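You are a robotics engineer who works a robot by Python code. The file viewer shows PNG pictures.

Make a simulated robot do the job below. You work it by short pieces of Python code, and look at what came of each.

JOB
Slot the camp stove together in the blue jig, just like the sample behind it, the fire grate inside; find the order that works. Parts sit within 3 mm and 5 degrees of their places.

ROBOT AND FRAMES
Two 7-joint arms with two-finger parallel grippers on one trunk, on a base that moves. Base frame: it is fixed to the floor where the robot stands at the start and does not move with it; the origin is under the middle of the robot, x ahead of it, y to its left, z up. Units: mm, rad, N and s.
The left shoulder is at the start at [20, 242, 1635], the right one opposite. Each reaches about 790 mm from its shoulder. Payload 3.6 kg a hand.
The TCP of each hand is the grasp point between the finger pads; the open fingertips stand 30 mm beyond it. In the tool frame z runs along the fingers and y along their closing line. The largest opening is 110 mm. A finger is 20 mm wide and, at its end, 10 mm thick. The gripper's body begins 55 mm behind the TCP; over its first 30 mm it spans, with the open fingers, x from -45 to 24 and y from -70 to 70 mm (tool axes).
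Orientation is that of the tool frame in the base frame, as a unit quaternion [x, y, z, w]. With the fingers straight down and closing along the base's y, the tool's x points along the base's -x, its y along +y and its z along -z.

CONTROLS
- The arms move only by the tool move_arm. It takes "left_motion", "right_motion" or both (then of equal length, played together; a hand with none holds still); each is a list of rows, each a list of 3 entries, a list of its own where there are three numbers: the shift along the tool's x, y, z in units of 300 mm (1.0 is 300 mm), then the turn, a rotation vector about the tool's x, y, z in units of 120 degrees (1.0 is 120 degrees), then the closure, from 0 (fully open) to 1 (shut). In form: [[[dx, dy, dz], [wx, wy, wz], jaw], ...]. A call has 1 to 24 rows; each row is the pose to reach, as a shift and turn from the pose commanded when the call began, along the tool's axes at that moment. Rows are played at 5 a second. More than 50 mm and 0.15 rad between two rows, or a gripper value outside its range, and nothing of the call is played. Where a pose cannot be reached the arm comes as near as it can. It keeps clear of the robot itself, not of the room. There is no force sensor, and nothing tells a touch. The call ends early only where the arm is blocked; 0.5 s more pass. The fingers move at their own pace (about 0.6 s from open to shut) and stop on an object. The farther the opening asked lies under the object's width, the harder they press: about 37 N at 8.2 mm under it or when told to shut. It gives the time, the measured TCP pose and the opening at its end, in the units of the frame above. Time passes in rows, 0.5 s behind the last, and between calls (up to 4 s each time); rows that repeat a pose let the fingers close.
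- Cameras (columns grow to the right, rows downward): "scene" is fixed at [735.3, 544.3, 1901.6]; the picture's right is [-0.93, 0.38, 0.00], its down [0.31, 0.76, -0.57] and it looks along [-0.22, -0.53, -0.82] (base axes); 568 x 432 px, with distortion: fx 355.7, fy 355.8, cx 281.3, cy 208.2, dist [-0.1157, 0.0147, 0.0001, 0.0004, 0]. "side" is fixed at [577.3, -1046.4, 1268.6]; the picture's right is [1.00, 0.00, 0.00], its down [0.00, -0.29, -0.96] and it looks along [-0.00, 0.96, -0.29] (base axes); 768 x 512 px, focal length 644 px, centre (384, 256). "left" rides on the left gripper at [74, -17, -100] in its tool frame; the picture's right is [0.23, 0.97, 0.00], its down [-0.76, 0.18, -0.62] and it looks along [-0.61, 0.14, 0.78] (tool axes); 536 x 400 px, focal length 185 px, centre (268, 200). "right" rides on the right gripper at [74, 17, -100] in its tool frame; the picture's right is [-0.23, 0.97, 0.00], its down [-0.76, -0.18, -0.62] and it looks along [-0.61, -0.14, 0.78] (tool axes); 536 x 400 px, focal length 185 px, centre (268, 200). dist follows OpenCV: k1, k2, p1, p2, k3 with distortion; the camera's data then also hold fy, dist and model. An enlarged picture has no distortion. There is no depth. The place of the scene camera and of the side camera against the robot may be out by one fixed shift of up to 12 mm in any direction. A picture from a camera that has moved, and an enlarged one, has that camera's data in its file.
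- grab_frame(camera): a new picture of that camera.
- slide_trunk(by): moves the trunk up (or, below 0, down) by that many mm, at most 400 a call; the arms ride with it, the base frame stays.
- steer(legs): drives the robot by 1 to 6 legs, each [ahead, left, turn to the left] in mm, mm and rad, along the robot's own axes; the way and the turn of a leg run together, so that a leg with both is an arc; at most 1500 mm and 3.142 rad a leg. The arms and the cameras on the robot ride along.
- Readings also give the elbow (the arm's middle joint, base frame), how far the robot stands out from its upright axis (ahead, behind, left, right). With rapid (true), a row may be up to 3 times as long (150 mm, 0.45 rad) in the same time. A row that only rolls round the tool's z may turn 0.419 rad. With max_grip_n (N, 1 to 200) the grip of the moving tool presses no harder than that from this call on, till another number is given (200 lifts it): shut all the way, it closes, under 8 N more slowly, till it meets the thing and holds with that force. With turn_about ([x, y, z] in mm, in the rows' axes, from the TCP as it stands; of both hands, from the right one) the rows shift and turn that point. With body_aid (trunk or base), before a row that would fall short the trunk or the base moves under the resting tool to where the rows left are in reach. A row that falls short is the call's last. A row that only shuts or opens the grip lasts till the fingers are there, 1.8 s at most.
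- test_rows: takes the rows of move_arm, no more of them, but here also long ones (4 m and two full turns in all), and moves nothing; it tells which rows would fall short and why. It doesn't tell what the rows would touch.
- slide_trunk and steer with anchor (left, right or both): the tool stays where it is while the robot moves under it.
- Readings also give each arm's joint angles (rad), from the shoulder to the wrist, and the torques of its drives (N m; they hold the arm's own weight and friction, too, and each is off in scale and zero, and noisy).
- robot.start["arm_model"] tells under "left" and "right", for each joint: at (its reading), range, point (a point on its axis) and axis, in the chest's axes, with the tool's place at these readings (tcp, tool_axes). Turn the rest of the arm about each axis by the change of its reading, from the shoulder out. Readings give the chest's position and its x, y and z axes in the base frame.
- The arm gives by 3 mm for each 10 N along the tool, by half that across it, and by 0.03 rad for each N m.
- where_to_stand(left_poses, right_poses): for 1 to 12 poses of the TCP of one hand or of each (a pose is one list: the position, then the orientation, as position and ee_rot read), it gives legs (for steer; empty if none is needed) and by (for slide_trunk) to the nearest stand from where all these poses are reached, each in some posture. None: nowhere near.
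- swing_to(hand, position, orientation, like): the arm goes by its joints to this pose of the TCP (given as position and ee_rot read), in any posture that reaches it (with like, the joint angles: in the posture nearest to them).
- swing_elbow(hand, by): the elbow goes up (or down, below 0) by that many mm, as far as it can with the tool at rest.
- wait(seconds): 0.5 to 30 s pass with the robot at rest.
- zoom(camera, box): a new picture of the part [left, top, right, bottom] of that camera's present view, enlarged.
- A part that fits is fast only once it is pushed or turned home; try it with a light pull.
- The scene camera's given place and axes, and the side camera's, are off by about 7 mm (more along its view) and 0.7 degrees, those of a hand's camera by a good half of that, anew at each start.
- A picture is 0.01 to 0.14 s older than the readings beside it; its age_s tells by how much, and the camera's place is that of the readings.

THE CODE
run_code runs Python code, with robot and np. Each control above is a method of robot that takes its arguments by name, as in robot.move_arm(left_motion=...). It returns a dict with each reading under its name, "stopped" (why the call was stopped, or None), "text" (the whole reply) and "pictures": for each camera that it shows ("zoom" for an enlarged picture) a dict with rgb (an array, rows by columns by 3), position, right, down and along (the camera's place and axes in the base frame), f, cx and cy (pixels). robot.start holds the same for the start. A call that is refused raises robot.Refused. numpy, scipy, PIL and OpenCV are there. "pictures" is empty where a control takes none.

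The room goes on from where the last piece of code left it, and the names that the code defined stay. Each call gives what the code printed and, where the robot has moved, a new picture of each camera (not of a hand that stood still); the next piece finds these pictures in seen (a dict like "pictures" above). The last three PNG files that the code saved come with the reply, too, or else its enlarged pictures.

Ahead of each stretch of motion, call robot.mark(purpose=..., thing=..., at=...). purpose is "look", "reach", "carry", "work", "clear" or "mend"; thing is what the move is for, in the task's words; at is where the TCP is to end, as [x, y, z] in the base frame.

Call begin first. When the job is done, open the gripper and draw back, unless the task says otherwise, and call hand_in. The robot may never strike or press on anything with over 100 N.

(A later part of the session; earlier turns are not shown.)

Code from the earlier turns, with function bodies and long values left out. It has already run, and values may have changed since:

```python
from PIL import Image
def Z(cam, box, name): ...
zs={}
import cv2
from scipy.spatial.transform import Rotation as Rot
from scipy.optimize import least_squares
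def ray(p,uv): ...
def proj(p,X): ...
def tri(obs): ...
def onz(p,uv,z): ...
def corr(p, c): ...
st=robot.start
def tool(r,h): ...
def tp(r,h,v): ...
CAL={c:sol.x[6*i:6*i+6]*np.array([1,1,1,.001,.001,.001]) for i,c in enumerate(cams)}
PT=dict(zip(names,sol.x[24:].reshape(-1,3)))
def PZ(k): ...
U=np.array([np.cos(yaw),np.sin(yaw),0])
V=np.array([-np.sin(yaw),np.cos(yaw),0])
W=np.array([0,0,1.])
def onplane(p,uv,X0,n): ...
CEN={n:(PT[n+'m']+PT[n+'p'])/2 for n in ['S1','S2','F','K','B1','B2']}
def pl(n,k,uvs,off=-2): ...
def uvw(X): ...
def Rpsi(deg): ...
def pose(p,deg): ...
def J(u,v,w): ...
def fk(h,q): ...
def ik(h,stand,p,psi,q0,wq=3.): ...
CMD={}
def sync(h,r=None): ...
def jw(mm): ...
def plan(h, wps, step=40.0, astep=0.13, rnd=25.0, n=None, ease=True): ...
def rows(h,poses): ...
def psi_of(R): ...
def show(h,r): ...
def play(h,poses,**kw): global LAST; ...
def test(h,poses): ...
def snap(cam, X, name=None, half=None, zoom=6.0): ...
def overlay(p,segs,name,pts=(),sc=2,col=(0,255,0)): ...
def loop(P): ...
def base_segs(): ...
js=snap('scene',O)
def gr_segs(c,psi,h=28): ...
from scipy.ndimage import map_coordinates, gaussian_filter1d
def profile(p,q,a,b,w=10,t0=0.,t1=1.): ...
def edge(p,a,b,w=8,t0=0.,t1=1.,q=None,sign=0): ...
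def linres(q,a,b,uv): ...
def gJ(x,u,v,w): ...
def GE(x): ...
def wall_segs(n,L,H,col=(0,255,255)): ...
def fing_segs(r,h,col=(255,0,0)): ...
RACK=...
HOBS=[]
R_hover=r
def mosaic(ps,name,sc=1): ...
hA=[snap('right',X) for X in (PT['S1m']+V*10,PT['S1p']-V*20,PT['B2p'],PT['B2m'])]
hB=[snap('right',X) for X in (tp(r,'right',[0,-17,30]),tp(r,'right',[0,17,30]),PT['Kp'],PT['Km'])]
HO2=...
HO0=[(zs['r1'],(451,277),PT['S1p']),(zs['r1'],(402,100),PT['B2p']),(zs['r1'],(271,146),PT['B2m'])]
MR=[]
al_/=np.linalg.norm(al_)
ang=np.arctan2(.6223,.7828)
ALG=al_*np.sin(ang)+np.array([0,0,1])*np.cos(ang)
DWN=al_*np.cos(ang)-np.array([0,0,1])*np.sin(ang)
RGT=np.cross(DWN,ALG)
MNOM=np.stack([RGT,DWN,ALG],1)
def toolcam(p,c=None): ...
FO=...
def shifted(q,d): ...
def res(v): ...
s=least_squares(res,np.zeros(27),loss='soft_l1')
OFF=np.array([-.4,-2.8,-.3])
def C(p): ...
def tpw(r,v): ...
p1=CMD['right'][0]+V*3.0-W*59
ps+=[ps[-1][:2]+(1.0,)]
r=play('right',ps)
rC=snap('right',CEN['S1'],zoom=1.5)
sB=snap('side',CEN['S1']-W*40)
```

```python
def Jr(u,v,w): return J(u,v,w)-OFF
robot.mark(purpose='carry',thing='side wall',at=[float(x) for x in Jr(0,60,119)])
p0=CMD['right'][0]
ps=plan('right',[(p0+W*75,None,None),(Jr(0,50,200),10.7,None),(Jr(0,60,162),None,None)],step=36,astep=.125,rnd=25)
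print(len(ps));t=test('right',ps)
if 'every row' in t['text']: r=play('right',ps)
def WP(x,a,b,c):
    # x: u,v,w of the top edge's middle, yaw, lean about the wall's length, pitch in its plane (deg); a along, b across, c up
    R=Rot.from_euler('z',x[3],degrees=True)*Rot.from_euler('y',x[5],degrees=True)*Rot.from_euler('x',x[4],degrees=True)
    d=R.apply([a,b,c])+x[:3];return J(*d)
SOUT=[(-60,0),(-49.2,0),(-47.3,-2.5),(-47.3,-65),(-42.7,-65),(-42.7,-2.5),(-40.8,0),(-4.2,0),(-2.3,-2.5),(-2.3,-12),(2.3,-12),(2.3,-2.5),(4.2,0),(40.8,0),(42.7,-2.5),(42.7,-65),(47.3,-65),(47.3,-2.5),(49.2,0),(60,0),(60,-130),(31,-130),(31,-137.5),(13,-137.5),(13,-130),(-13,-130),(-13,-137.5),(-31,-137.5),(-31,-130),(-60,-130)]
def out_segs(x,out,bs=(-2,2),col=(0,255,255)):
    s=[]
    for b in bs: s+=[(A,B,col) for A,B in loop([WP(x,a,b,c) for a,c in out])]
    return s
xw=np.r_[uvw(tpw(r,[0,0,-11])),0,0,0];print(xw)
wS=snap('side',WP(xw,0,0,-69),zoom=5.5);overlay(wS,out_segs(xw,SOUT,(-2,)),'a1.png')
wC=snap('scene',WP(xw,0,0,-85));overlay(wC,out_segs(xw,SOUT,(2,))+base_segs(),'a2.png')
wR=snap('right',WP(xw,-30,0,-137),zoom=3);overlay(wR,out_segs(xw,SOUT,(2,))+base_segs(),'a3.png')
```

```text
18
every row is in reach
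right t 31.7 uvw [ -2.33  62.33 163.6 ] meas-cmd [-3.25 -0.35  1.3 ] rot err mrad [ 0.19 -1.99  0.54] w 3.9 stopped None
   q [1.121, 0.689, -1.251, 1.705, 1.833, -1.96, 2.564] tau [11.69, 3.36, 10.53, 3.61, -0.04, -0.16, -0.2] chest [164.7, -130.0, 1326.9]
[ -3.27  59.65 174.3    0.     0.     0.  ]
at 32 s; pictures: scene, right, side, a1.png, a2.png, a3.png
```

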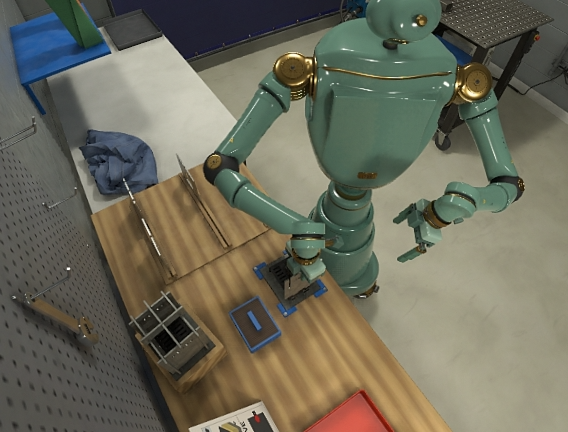

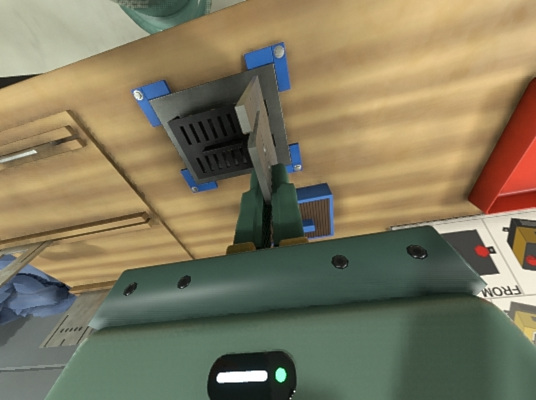

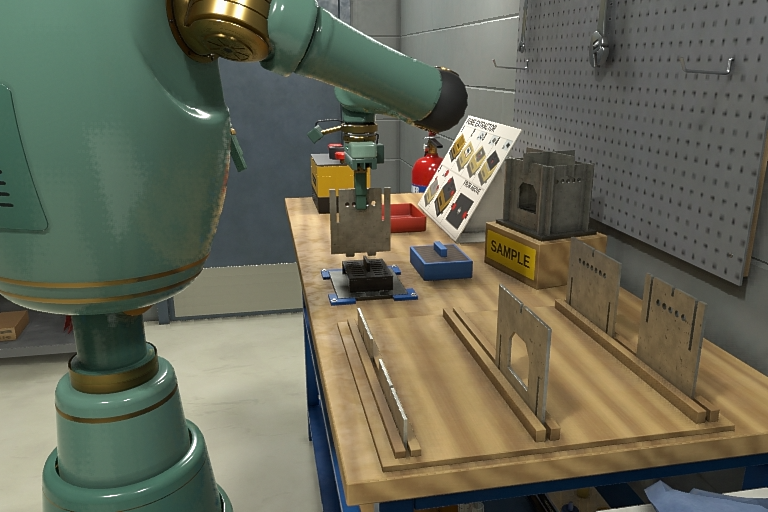

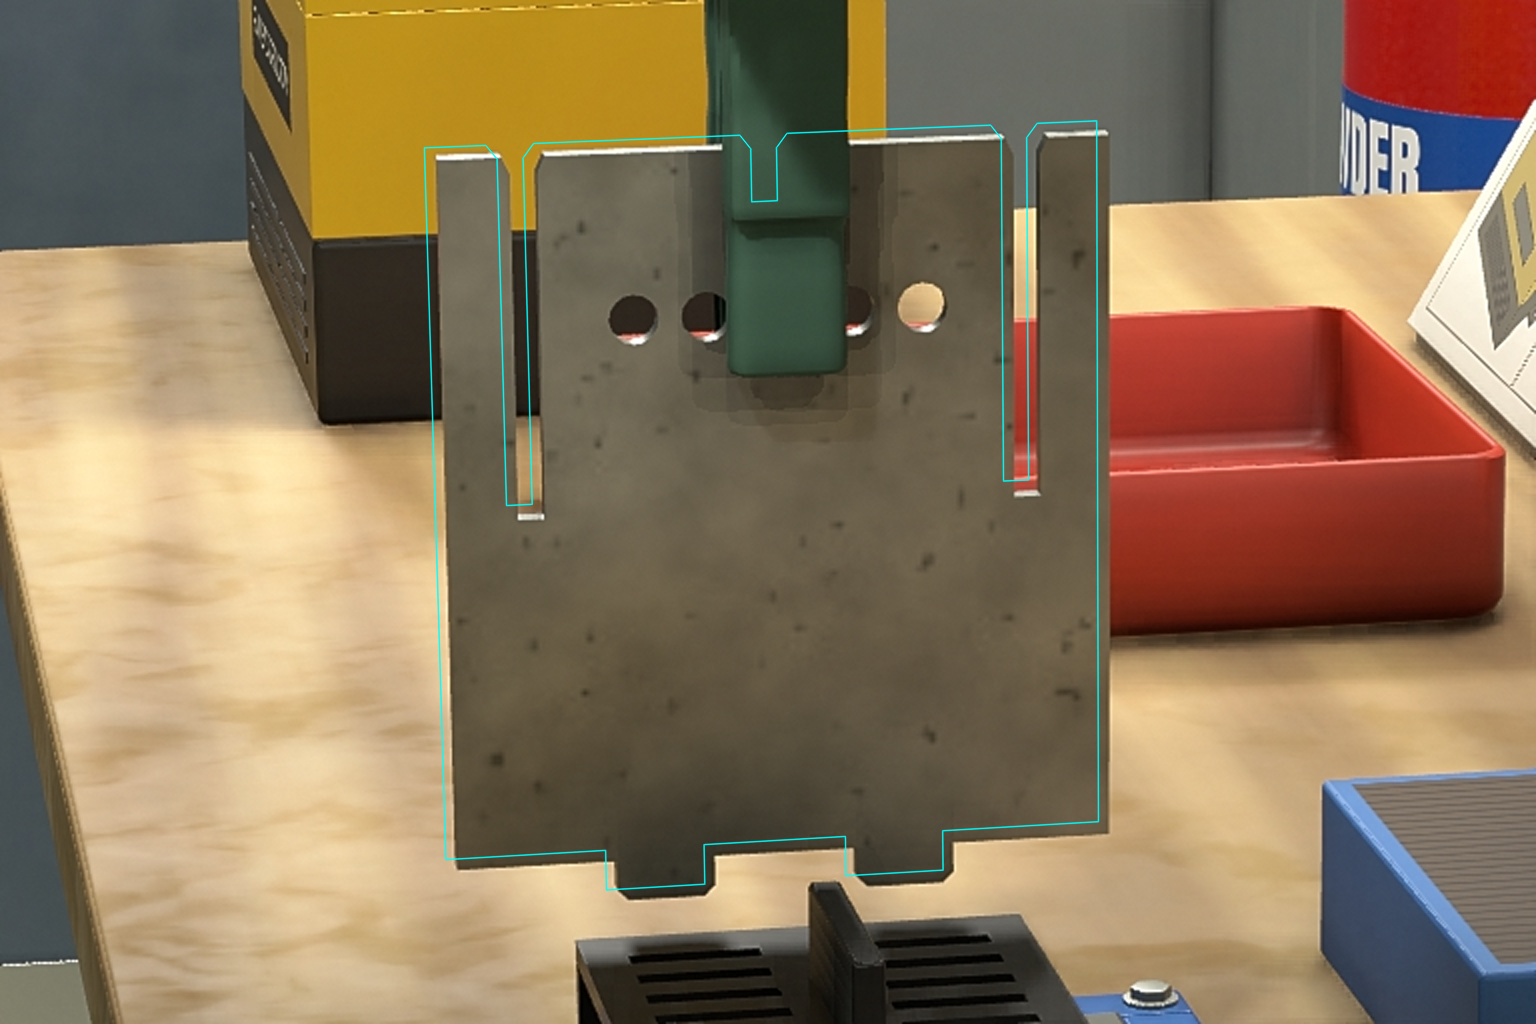

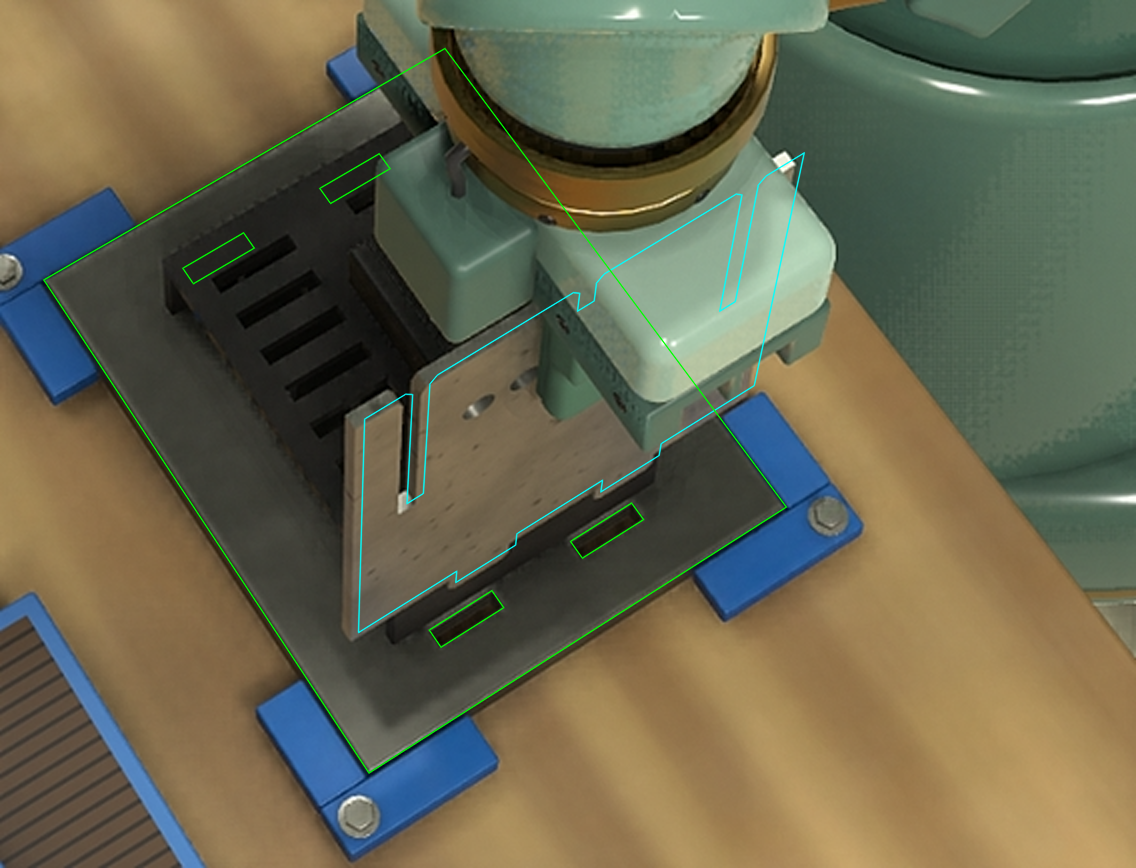

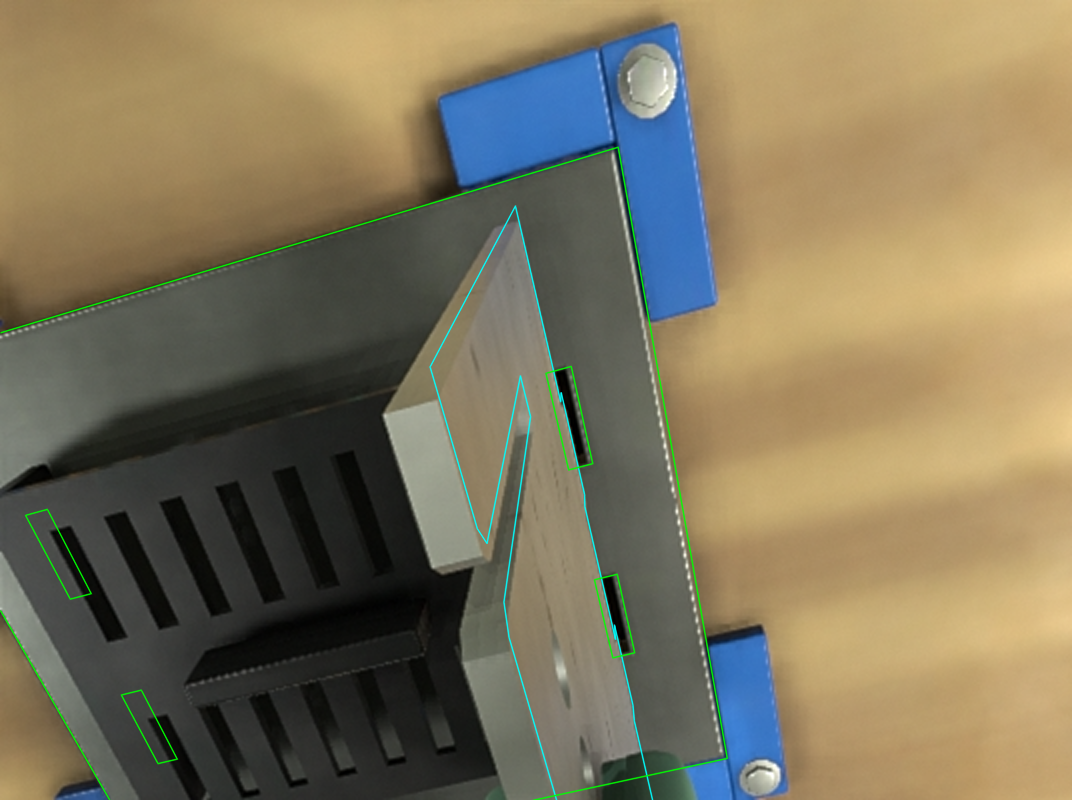

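```python
SOUT=[(-60,0),(-49.2,0),(-47.3,-2.5),(-47.3,-65),(-42.7,-65),(-42.7,-2.5),(-40.8,0),(-4.2,0),(-2.3,-2.5),(-2.3,-12),(2.3,-12),(2.3,-2.5),(4.2,0),(40.8,0),(42.7,-2.5),(42.7,-65),(47.3,-65),(47.3,-2.5),(49.2,0),(60,0),(60,-130),(31,-130),(31,-135.5),(29,-137.5),(15,-137.5),(13,-135.5),(13,-130),(-13,-130),(-13,-135.5),(-15,-137.5),(-29,-137.5),(-31,-135.5),(-31,-130),(-60,-130)]
def shifted2(q,d,piv):
    q=dict(q);Rd=Rot.from_rotvec(d[3:]*1e-3).as_matrix();q['position']=piv+Rd@(q['position']-piv)+d[:3]
    for k in('right','down','along'): q[k]=Rd@q[k]
    return q
def inpic(p,q,A,B,m=6):
    h,w=p['rgb'].shape[:2];P=proj(q,np.array([A,B]));return np.all(P>m) and np.all(P[:,0]<w-m) and np.all(P[:,1]<h-m)
def fit(x0,items,wins=(2.5,1.2,.6),prior=(3,3,3,1,1,1),verbose=True,free=('right','left')):
    # items: (picture, A, B, moving?) ; A,B in the part's axes if moving, else world points
    cams=sorted({it[0]['cam'] for it in items if it[0]['cam'] in free})
    v=np.r_[x0,np.zeros(6*len(cams))];base={id(it[0]):C(it[0]) for it in items}
    def cam(p,v):
        q=base[id(p)]
        if p['cam'] in cams:
            i=6+6*cams.index(p['cam']);q=shifted2(q,v[i:i+6],q['position'])
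        return q
    def ends(it,v): return (WP(v[:6],*it[1]),WP(v[:6],*it[2])) if it[3] else (it[1],it[2])
    for wmm in wins:
        M=[]
        for it in items:
            p=it[0];q=cam(p,v);A,B=ends(it,v)
            if not inpic(p,q,A,B): continue
            sc=q['f']/((.5*(A+B)-q['position'])@q['along'])
            uv,o,g=edge(p,A,B,w=max(2.,wmm*sc),q=q,sign=it[4] if len(it)>4 else 0)
            if g>.06: M.append((it,uv,max(.35,.1*sc),sc))
        def res(v):
            Q={}
            r_=[]
            for it,uv,sg,sc in M:
                k=id(it[0])
                if k not in Q: Q[k]=cam(it[0],v)
                r_.append(linres(Q[k],*ends(it,v),uv)/sg)
            r_+=list((v[:6]-x0)/prior)
            for i,cn in enumerate(cams):
                sg=1. if cn=='right' else 4.
                r_+=list(v[6+6*i:9+6*i]/sg)+list(v[9+6*i:12+6*i]/(2.*sg))
            return np.array(r_)
        s=least_squares(res,v,loss='cauchy');v=s.x
    cov=np.linalg.inv(s.jac.T@s.jac)
    if verbose:
        print('pose',v[:6],'sd',np.sqrt(np.diag(cov))[:6],'cam',cams,v[6:])
        for cn in sorted({m[0][0]['cam'] for m in M}): print('  ',cn,np.array([s.fun[i]*m[2]/m[3] for i,m in enumerate(M) if m[0][0]['cam']==cn]))
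    return v[:6],(lambda p:{k:w for k,w in cam(p,v).items() if k!='cam'} if id(p) in base else None)
def E(p,L): return [(p,e[0],e[1],True)+tuple(e[2:]) for e in L]
def EW(p,L): return [(p,J(*e[0]),J(*e[1]),False)+tuple(e[2:]) for e in L]
S_side=[((-60,2,-5),(-60,2,-60)),((-60,2,-70),(-60,2,-100)),((60,-2,-5),(60,-2,-60)),((60,-2,-70),(60,-2,-100)),((-58,2,0),(-51,2,0)),((51,2,0),(58,2,0)),((-38,2,0),(-16,2,0)),((18,2,0),(38,2,0)),
 ((-47.3,-2,-10),(-47.3,-2,-60)),((47.3,2,-10),(47.3,2,-60)),((42.7,-2,-10),(42.7,-2,-60)),((-42.7,2,-10),(-42.7,2,-60))]
S_side_b=[((-57,-2,-130),(-34,-2,-130)),((34,-2,-130),(57,-2,-130)),((-60,2,-100),(-60,2,-127)),((60,-2,-100),(60,-2,-127))]
S_scene=[((60,-2,-5),(60,-2,-60)),((60,-2,-65),(60,-2,-125)),((34,2,-130),(57,2,-130)),((-10,2,-130),(10,2,-130)),((51,-2,0),(58,-2,0)),((20,-2,0),(38,-2,0)),((-58,-2,0),(-53,-2,0)),((-58,2,0),(-53,2,0))]
S_hand=[((-60,-2,-3),(-60,-2,-40)),((-60,-2,-50),(-60,-2,-120)),((-60,2,-3),(-60,2,-40)),((-60,2,-50),(-60,2,-120)),((-58,2,-130),(-35,2,-130)),((-10,2,-130),(10,2,-130)),((-60,-1.5,0),(-60,1.5,0)),((-59,-2,0),(-51,-2,0)),((-59,2,0),(-51,2,0)),((-40,-2,0),(-32,-2,0)),((-40,2,0),(-32,2,0))]
B_hand=[((-65,-20,0),(-65,10,0)),((-65,10,0),(-65,45,0)),((-40,80,0),(-10,80,0)),((-10,80,0),(35,80,0)),((-30,62.6,0),(-14,62.6,0)),((14,62.6,0),(30,62.6,0)),((65,66,0),(65,78,0))]
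x1=xw+[1.9,0,-2,0,0,0]
xf,cf=fit(x1,E(wS,S_side+S_side_b)+E(wC,S_scene)+E(wR,S_hand)+EW(wR,B_hand),wins=(1.,.7,.5))
print('tabs',uvw(WP(xf,-22,0,-137.5)),uvw(WP(xf,22,0,-137.5)))
overlay(cf(wR),out_segs(xf,SOUT,(2,))+base_segs(),'a3.png');overlay(wC,out_segs(xf,SOUT,(2,-2))+base_segs(),'a2.png')
```

```text
pose [ -0.89  59.84 171.91  -0.3    0.15   0.13] sd [0.1  0.11 0.06 0.1  0.07 0.06] cam ['right'] [-0.15  1.19  0.22 -0.72  0.72 -1.75]
   right [-0.02 -0.05  0.03 -0.03 -0.16 -0.41  0.    0.04 -0.07  0.03  0.03  0.09 -0.07 -0.03  0.25  0.31 -0.09]
   scene [ 0.14  0.19 -0.01  0.04 -0.01 -0.11  0.1  -0.08]
   side [ 0.13 -0.05  0.14 -0.11 -0.04  0.02 -0.04 -0.01  0.03 -0.06  0.18 -0.43  0.04  0.02 -0.05  0.04]
tabs [-23.2   60.32  34.46] [20.8  60.09 34.36]
at 32 s; pictures: a3.png, a2.png
```

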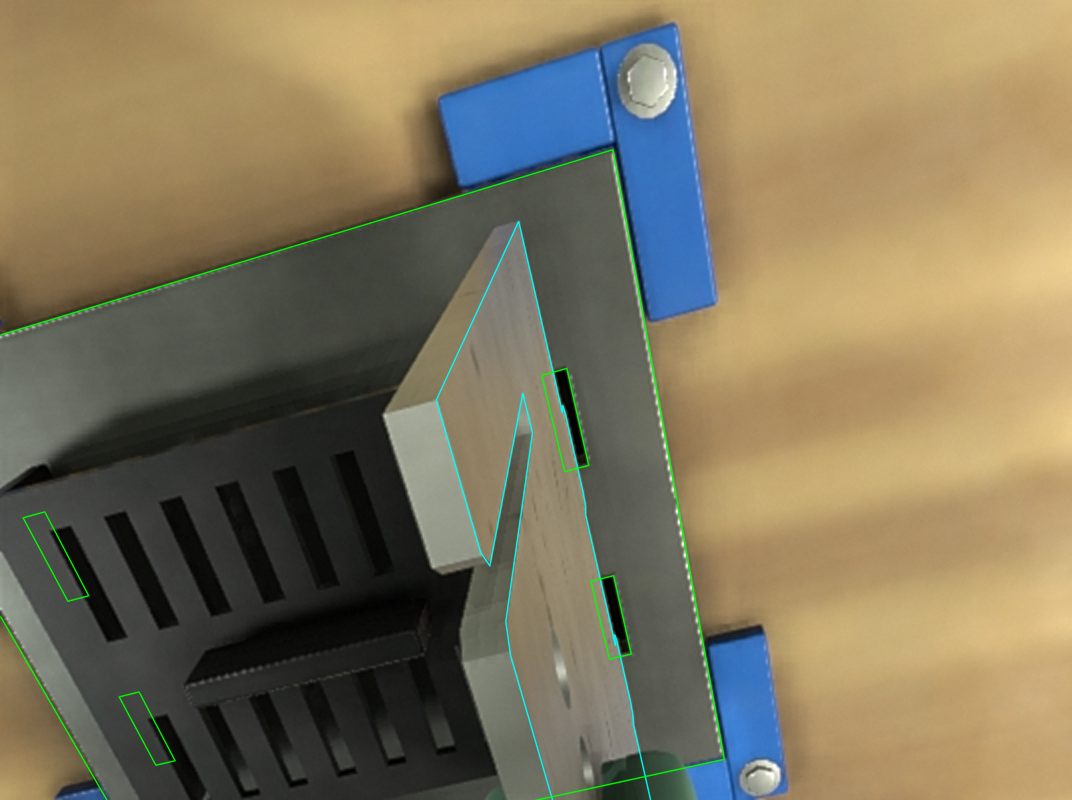

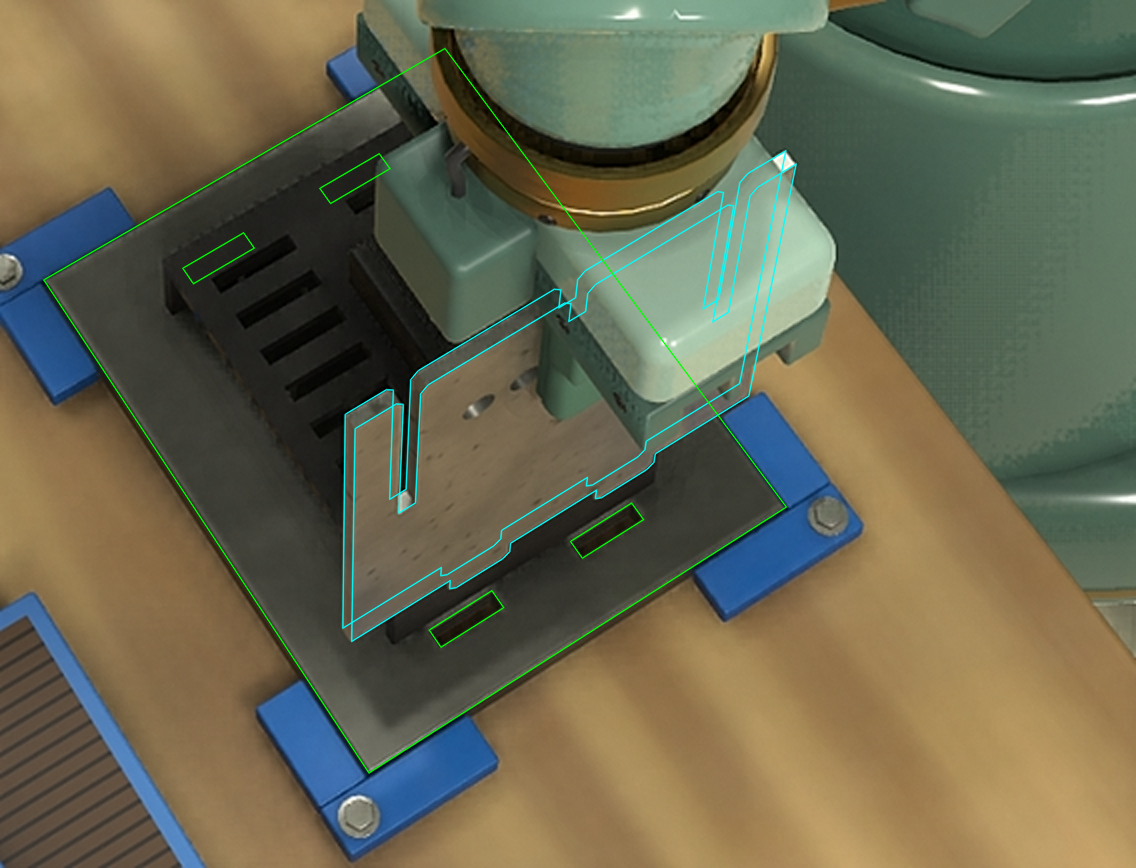

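```python
RJ=Rot.from_euler('z',10.7,degrees=True)
def xR(x): return RJ*Rot.from_euler('z',x[3],degrees=True)*Rot.from_euler('y',x[5],degrees=True)*Rot.from_euler('x',x[4],degrees=True)
def toward(xf,xt):
    dR=xR(xt)*xR(xf).inv();p,R=CMD['right']
    return J(*xt[:3])+dR.apply(p+OFF-J(*xf[:3]))-OFF, dR*R
xt=np.array([0,60,140,0,0,0.])
p1,R1=toward(xf,xt)
ps=plan('right',[(p1+W*22,R1,None),(p1,R1,None)],step=12,rnd=5);print(len(ps))
r=play('right',ps)
def lookS(x,sv=1):
    global wS,wC,wR
    wS=snap('side',WP(x,0,0,-69),zoom=5.5);wC=snap('scene',WP(x,0,0,-85));wR=snap('right',WP(x,-30,0,-137),zoom=3)
lookS(xt)
xf,cf=fit(xt,E(wS,S_side)+E(wC,S_scene)+E(wR,S_hand)+EW(wR,B_hand[:4]+B_hand[6:]),wins=(1.5,.8,.5))
print('tabs',uvw(WP(xf,-22,0,-137.5)),uvw(WP(xf,22,0,-137.5)))
wR6=snap('right',J(0,60,0));wR6['position']=wR['position']
overlay(cf(wR),out_segs(xf,SOUT,(2,))+base_segs(),'a1.png');Image.fromarray(cv2.resize(wR6['rgb'],None,fx=2,fy=2,interpolation=cv2.INTER_CUBIC)).save('a2.png');overlay(wC,[],'a3.png')
```

```text
5
right t 33.0 uvw [  0.46  60.98 131.4 ] meas-cmd [-1.36 -1.83  1.01] rot err mrad [-2.68  2.24 -0.34] w 3.9 stopped None
   q [1.059, 0.672, -1.25, 1.658, 1.745, -1.894, 2.492] tau [12.06, 3.28, 10.31, 3.97, -0.07, -0.15, -0.14] chest [164.7, -130.0, 1326.9]
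pose [  0.25  59.09 140.19   0.15   0.15   0.16] sd [0.09 0.09 0.07 0.09 0.09 0.07] cam ['right'] [ 0.55 -0.21  0.03 -0.69  0.22 -0.29]
   right [-0.03 -0.07  0.05 -0.01 -0.13 -0.26  0.    0.05 -0.1   0.01 -0.    0.06  0.02  0.07]
   scene [-0.17  0.03  0.08  0.15 -0.02  0.01  0.07 -0.07]
   side [-0.07 -0.05 -0.05  0.16  0.05 -0.02 -0.   -0.01  0.22 -0.08  0.04 -0.06]
tabs [-22.13  59.39   2.76] [21.87 59.5   2.63]
at 33 s; pictures: scene, right, side, a1.png, a2.png, a3.png
```

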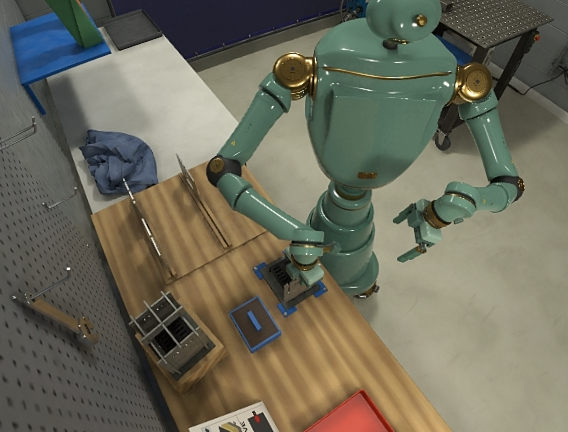

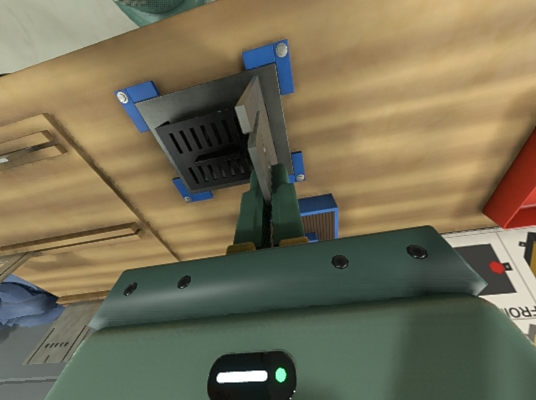

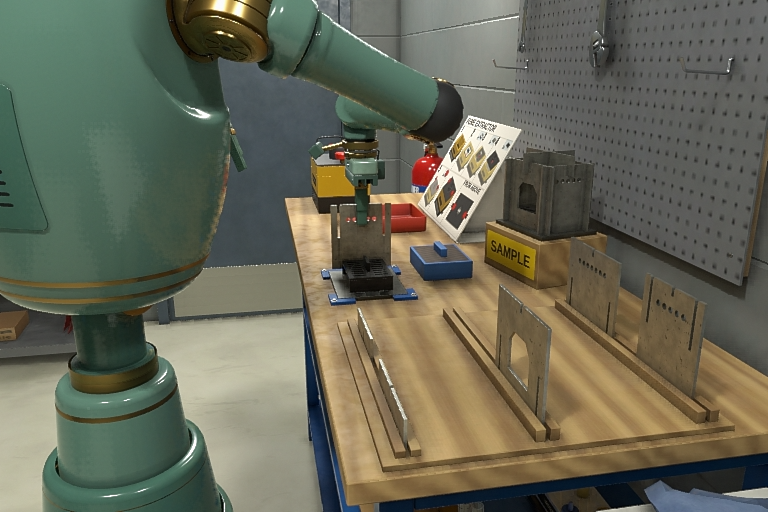

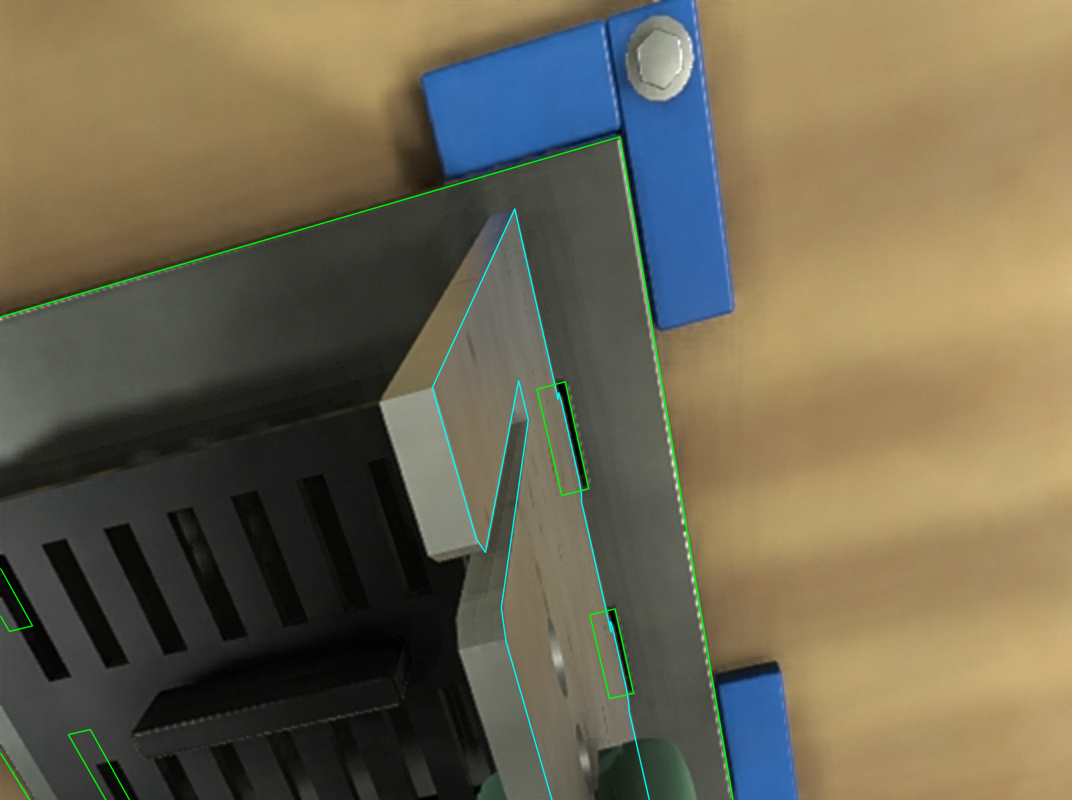

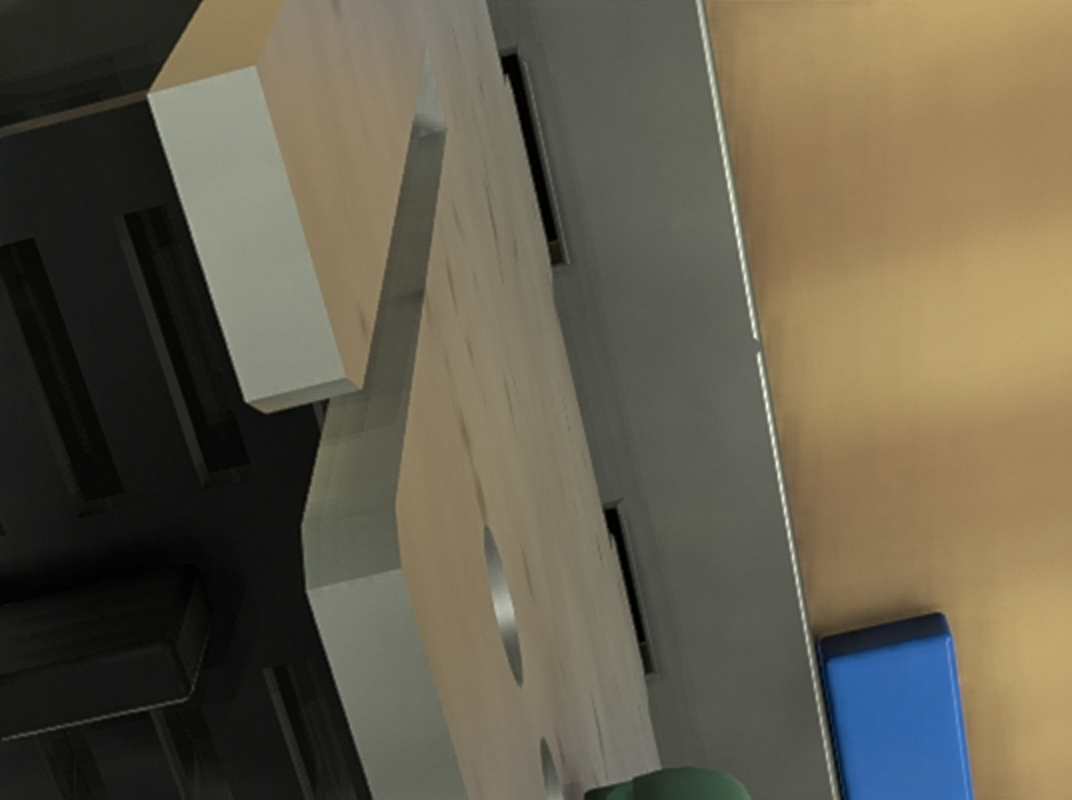

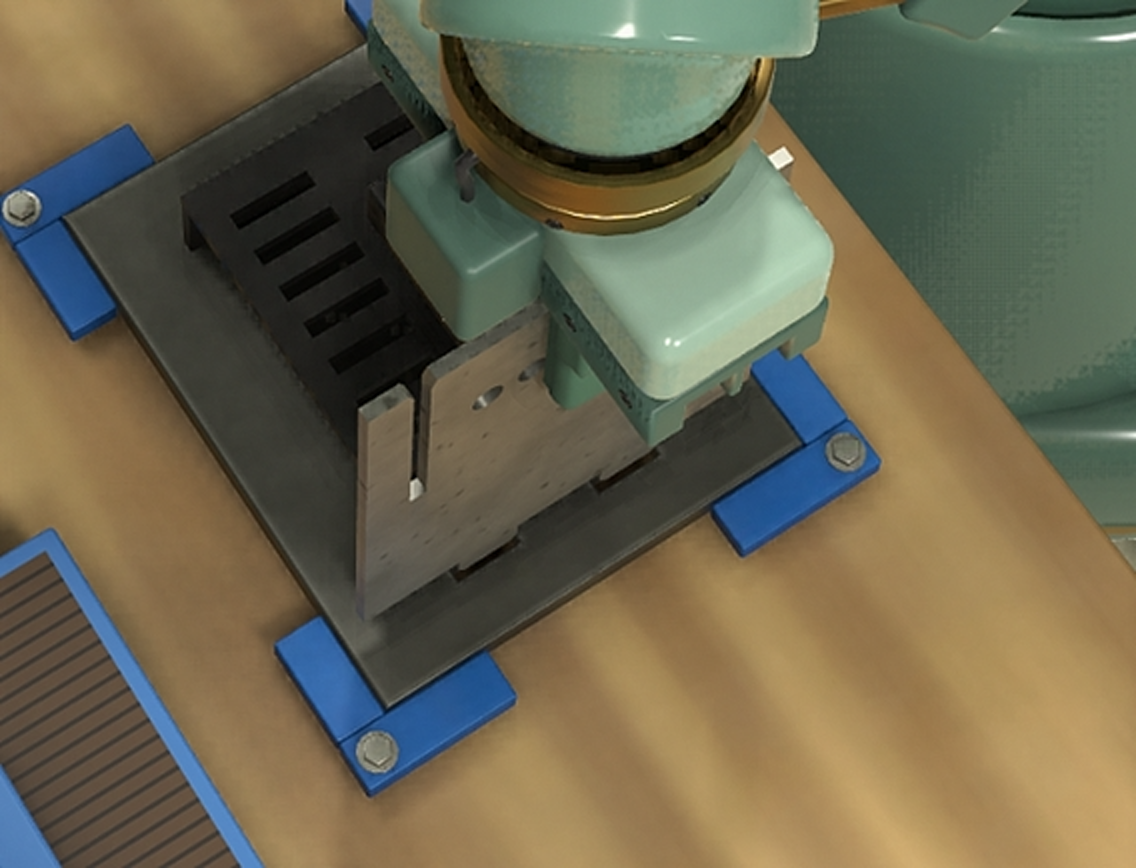

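```python
def samecam(qfit,p):
    q=dict(p);q.pop('cam',None)
    for k in('position','right','down','along'): q[k]=qfit[k]
    return q
def wprof(q,fn,ss,ts):
    im=q['rgb'].astype(float).mean(2);out=[]
    for s_ in ss:
        P=proj(q,np.array([fn(s_,t) for t in ts]));out.append(map_coordinates(im,[P[:,1]-.5,P[:,0]-.5],order=1).mean())
    return np.array(out)
q6=samecam(cf(wR),wR6)
ss=np.arange(60,64.6,.2)
print(ss)
for a in(-22,22): print(wprof(q6,lambda s_,t:J(a+t,s_,0),ss,np.arange(-5,5,.5)).round())
ss2=np.arange(78.6,81.5,.2);print(ss2);print(wprof(q6,lambda s_,t:J(t,s_,0),ss2,np.arange(-30,-10,.5)).round())
ss=np.arange(-4.4,4.5,.4);print(ss)
for a in(-22,22):
    for b in (-60,60):
        print(a,b,wprof(C(js),lambda s_,t:J(a+t,b+s_,0),ss,np.arange(-5,5,.5)).round())
        print(a,b,wprof(PZ('jig_left'),lambda s_,t:J(a+t,b+s_,0),ss,np.arange(-5,5,.5)).round())
```

```text
[60.  60.2 60.4 60.6 60.8 61.  61.2 61.4 61.6 61.8 62.  62.2 62.4 62.6 62.8 63.  63.2 63.4 63.6 63.8 64.  64.2 64.4]
[114. 113. 112. 112. 110. 110. 108.  61.  11.   1.   2.   2.  10.  37.  55.  79.  77.  66.  70.  76.  80.  82.  81.]
[115. 115. 114. 113. 110. 106. 106. 100.  56.  13.   1.   2.  14.  40.  58.  70.  66.  65.  68.  71.  74.  76.  78.]
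[78.6 78.8 79.  79.2 79.4 79.6 79.8 80.  80.2 80.4 80.6 80.8 81.  81.2 81.4]
[ 98.  99.  97. 103. 159. 192. 148. 103.  99. 104. 104. 104. 105. 106. 107.]
[-4.4 -4.  -3.6 -3.2 -2.8 -2.4 -2.  -1.6 -1.2 -0.8 -0.4  0.   0.4  0.8  1.2  1.6  2.   2.4  2.8  3.2  3.6  4.   4.4]
-22 -60 [178. 180. 166. 134. 104.  69.  33.  23.  29.  30.  29.  31.  37.  29.  11.   4.  15.  55. 124. 181. 190. 182. 180.]
-22 -60 [ 81.  81.  80.  77.  97. 127.  72.  35.  35.  35.  32.  33.  39.  18.   2.   1.   1.  18.  67.  96.  86.  81.  82.]
-22 60 [132. 134. 124. 118. 112.  64.  27.  29.  31.  31.  34.  31.  26.  25.  24.  19.  26.  75. 143. 157. 142. 140. 141.]
-22 60 [ 85.  84.  82. 125. 133.  67.  13.   9.  11.  11.  10.   9.   7.   6.   4.   3.  29.  76.  95.  96. 100. 100.  99.]
22 -60 [151. 152. 141. 119. 105.  68.  25.  16.  23.  25.  24.  28.  33.  24.   7.   1.  12.  53. 114. 157. 164. 157. 156.]
22 -60 [70. 70. 68. 72. 96. 88. 44. 33. 35. 34. 34. 38. 33. 11.  4.  3.  8. 41. 77. 80. 74. 73. 73.]
22 60 [136. 135. 125. 127. 126.  67.  23.  27.  30.  31.  33.  27.  21.  21.  20.  15.  24.  74. 134. 144. 130. 128. 129.]
22 60 [ 87.  87.  91. 111. 109.  42.  17.  16.  17.  17.  16.  15.  12.  10.   8.  10.  44.  79.  86.  88.  88.  87.  86.]
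at 33 s; pictures: none, as the robot has not moved
```

```python
robot.mark(purpose='work',thing='side wall',at=[float(x) for x in CMD['right'][0]-W*11])
p,R=CMD['right'];R1=toward(xf,np.r_[xf[:3],0,xf[4],xf[5]])[1]
pa=p+V*.7+U*.1
ps=[(pa-W*d,R1,1.) for d in (.8,2.5,5,8,10.5,12.2)]
r=play('right',ps)
xt=np.array([0,60,130,0,0,0.])
lookS(xt)
xf,cf=fit(xt,E(wS,S_side)+E(wC,S_scene)+E(wR,S_hand)+EW(wR,B_hand[:4]+B_hand[6:]),wins=(1.5,.8,.5))
print('tabs',uvw(WP(xf,-22,0,-137.5)),uvw(WP(xf,22,0,-137.5)))
overlay(cf(wR),out_segs(xf,SOUT,(2,))+base_segs(),'a1.png');overlay(wC,[],'a3.png');overlay(wS,out_segs(xf,SOUT,(-2,)),'a2.png',sc=1)
```

```text
right t 34.5 uvw [  0.74  62.46 121.7 ] meas-cmd [-1.18 -1.06  3.51] rot err mrad [-4.49  0.06 -2.9 ] w 3.9 stopped None
   q [1.038, 0.663, -1.251, 1.637, 1.712, -1.868, 2.47] tau [10.89, 3.4, 9.93, 3.51, -0.06, -0.27, -0.15] chest [164.4, -130.2, 1327.0]
pose [  0.53  59.72 130.3    0.11   0.09   0.09] sd [0.08 0.09 0.07 0.09 0.06 0.07] cam ['right'] [ 0.34  1.25  0.2   0.04  0.8  -3.15]
   right [-0.03 -0.12  0.05 -0.04 -0.07 -0.07 -0.    0.05 -0.1   0.    0.02  0.06  0.01  0.06]
   scene [ 0.04  0.14  0.    0.06 -0.04  0.01  0.06 -0.07]
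   side [-0.02 -0.1  -0.01  0.05 -0.01 -0.03  0.04 -0.    0.21 -0.11  0.08 -0.06]
tabs [-21.7   59.89  -7.17] [22.3  59.98 -7.24]
at 34 s; pictures: scene, right, side, a1.png, a3.png, a2.png
```

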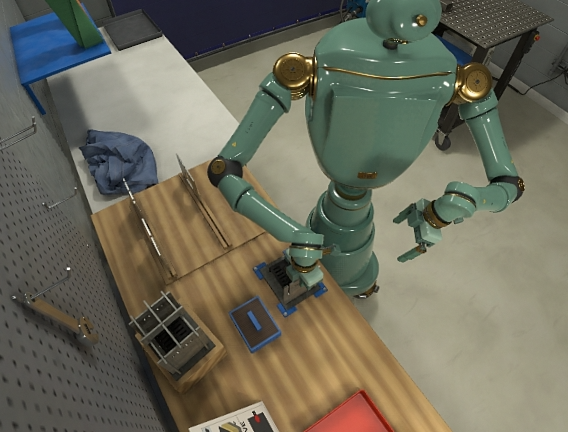

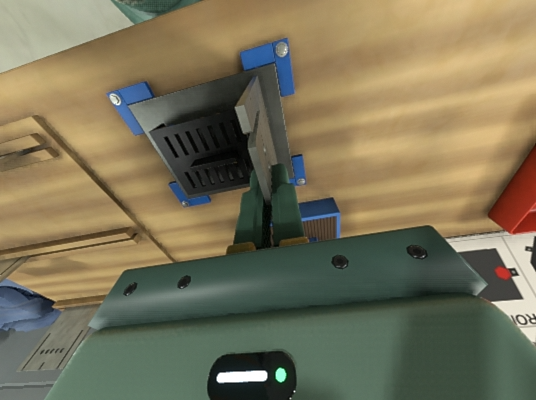

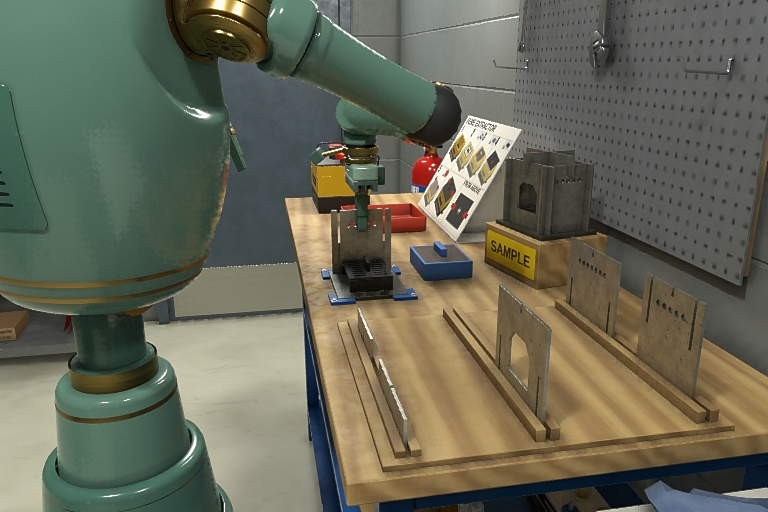

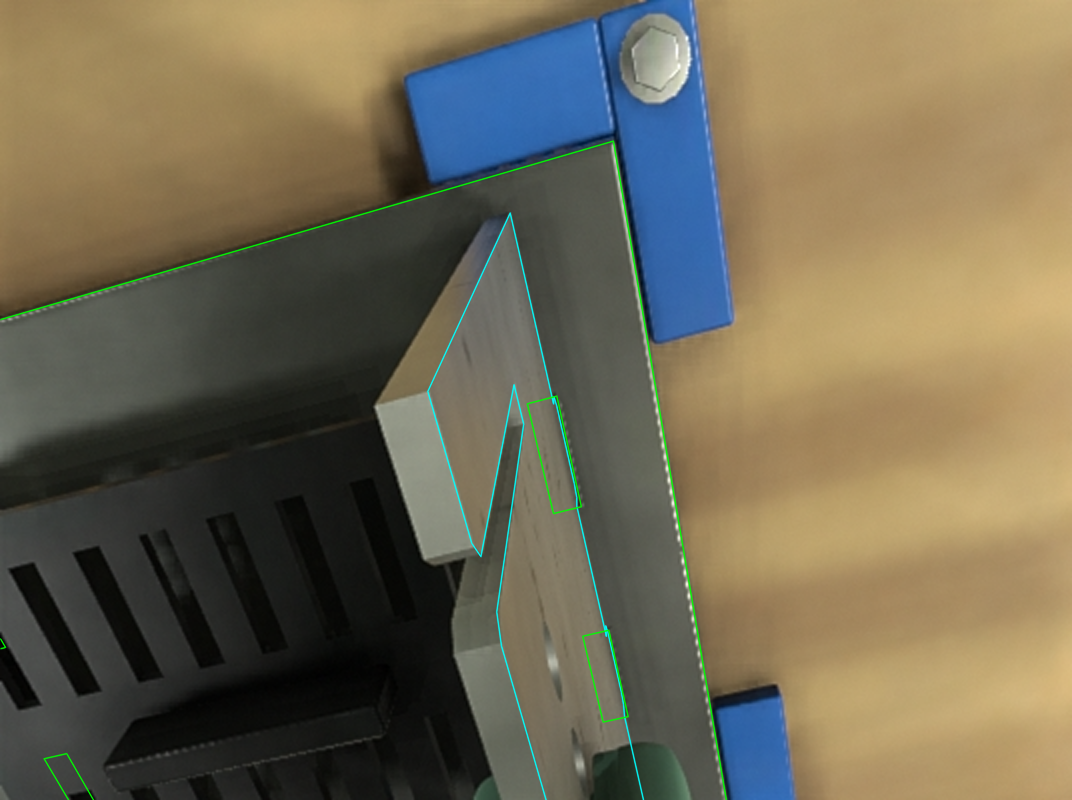

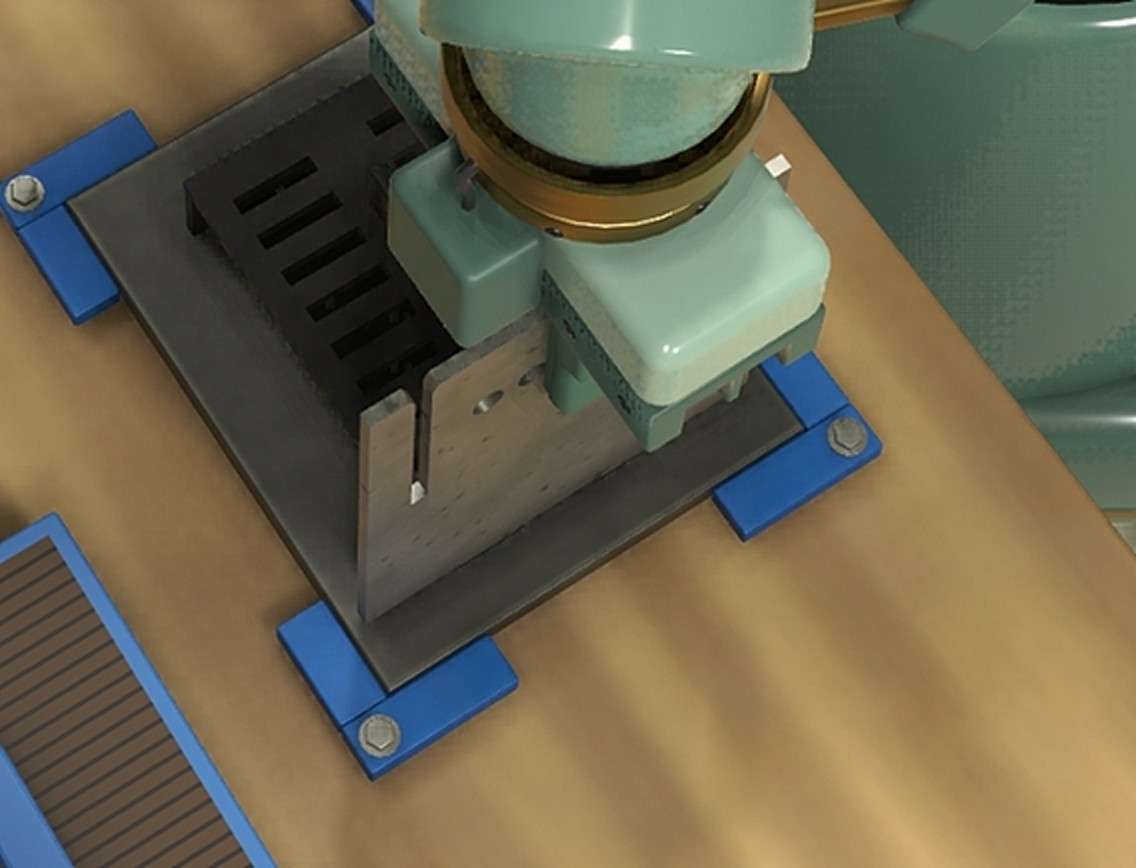

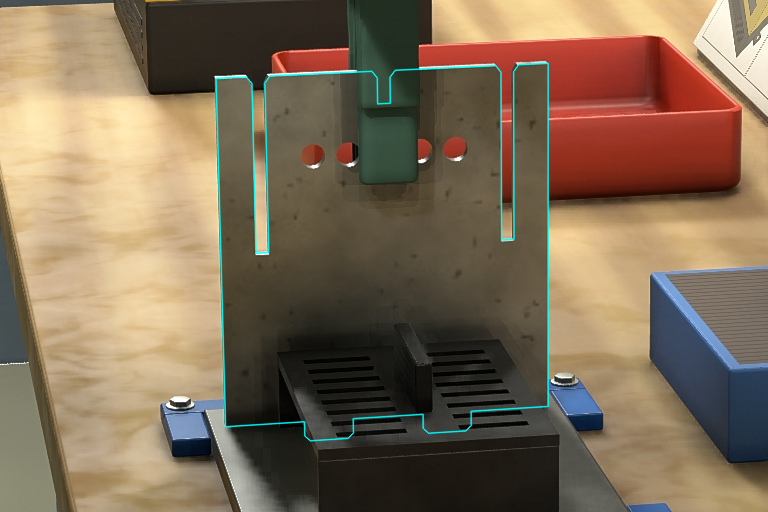

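```python
p,R=CMD['right'];p_seat=p+W*2.3
ps=[(p-W*2,R,1.),(p-W*3.5,R,1.),(p-W*3.5,R,1.),(p_seat,R,1.),(p_seat+W*2.2,R,1.)]
r=play('right',ps)
lookS(xt)
xf2,cf=fit(xt+[0,0,1,0,0,0],E(wS,S_side)+E(wC,S_scene)+E(wR,S_hand)+EW(wR,B_hand[:4]+B_hand[6:]),wins=(2,.8,.5))
overlay(wC,base_segs()[:4],'a3.png');overlay(wS,out_segs(xf,SOUT,(-2,))+base_segs()[:4],'a2.png',sc=1)
```

```text
right t 35.7 uvw [  1.33  62.35 124.2 ] meas-cmd [-0.59 -1.17  1.51] rot err mrad [-2.88  4.23 -2.9 ] w 3.9 stopped None
   q [1.047, 0.665, -1.251, 1.635, 1.726, -1.876, 2.473] tau [11.65, 4.14, 11.35, 4.14, -0.31, -0.13, -0.19] chest [164.4, -130.2, 1326.9]
pose [  0.89  60.07 132.32   0.07   0.03   0.24] sd [0.08 0.09 0.07 0.1  0.11 0.08] cam ['right'] [-0.09  0.41 -0.29  0.08 -1.06  0.36]
   right [-0.02 -0.1   0.08 -0.01 -0.12 -0.14  0.02  0.06 -0.13  0.02 -0.02  0.03  0.03  0.08]
   scene [-0.08  0.05  0.14  0.22 -0.03 -0.    0.1  -0.06]
   side [-0.01 -0.09 -0.02  0.14  0.04 -0.03  0.02 -0.    0.21 -0.54  0.   -0.04]
at 36 s; pictures: scene, right, side, a3.png, a2.png
```

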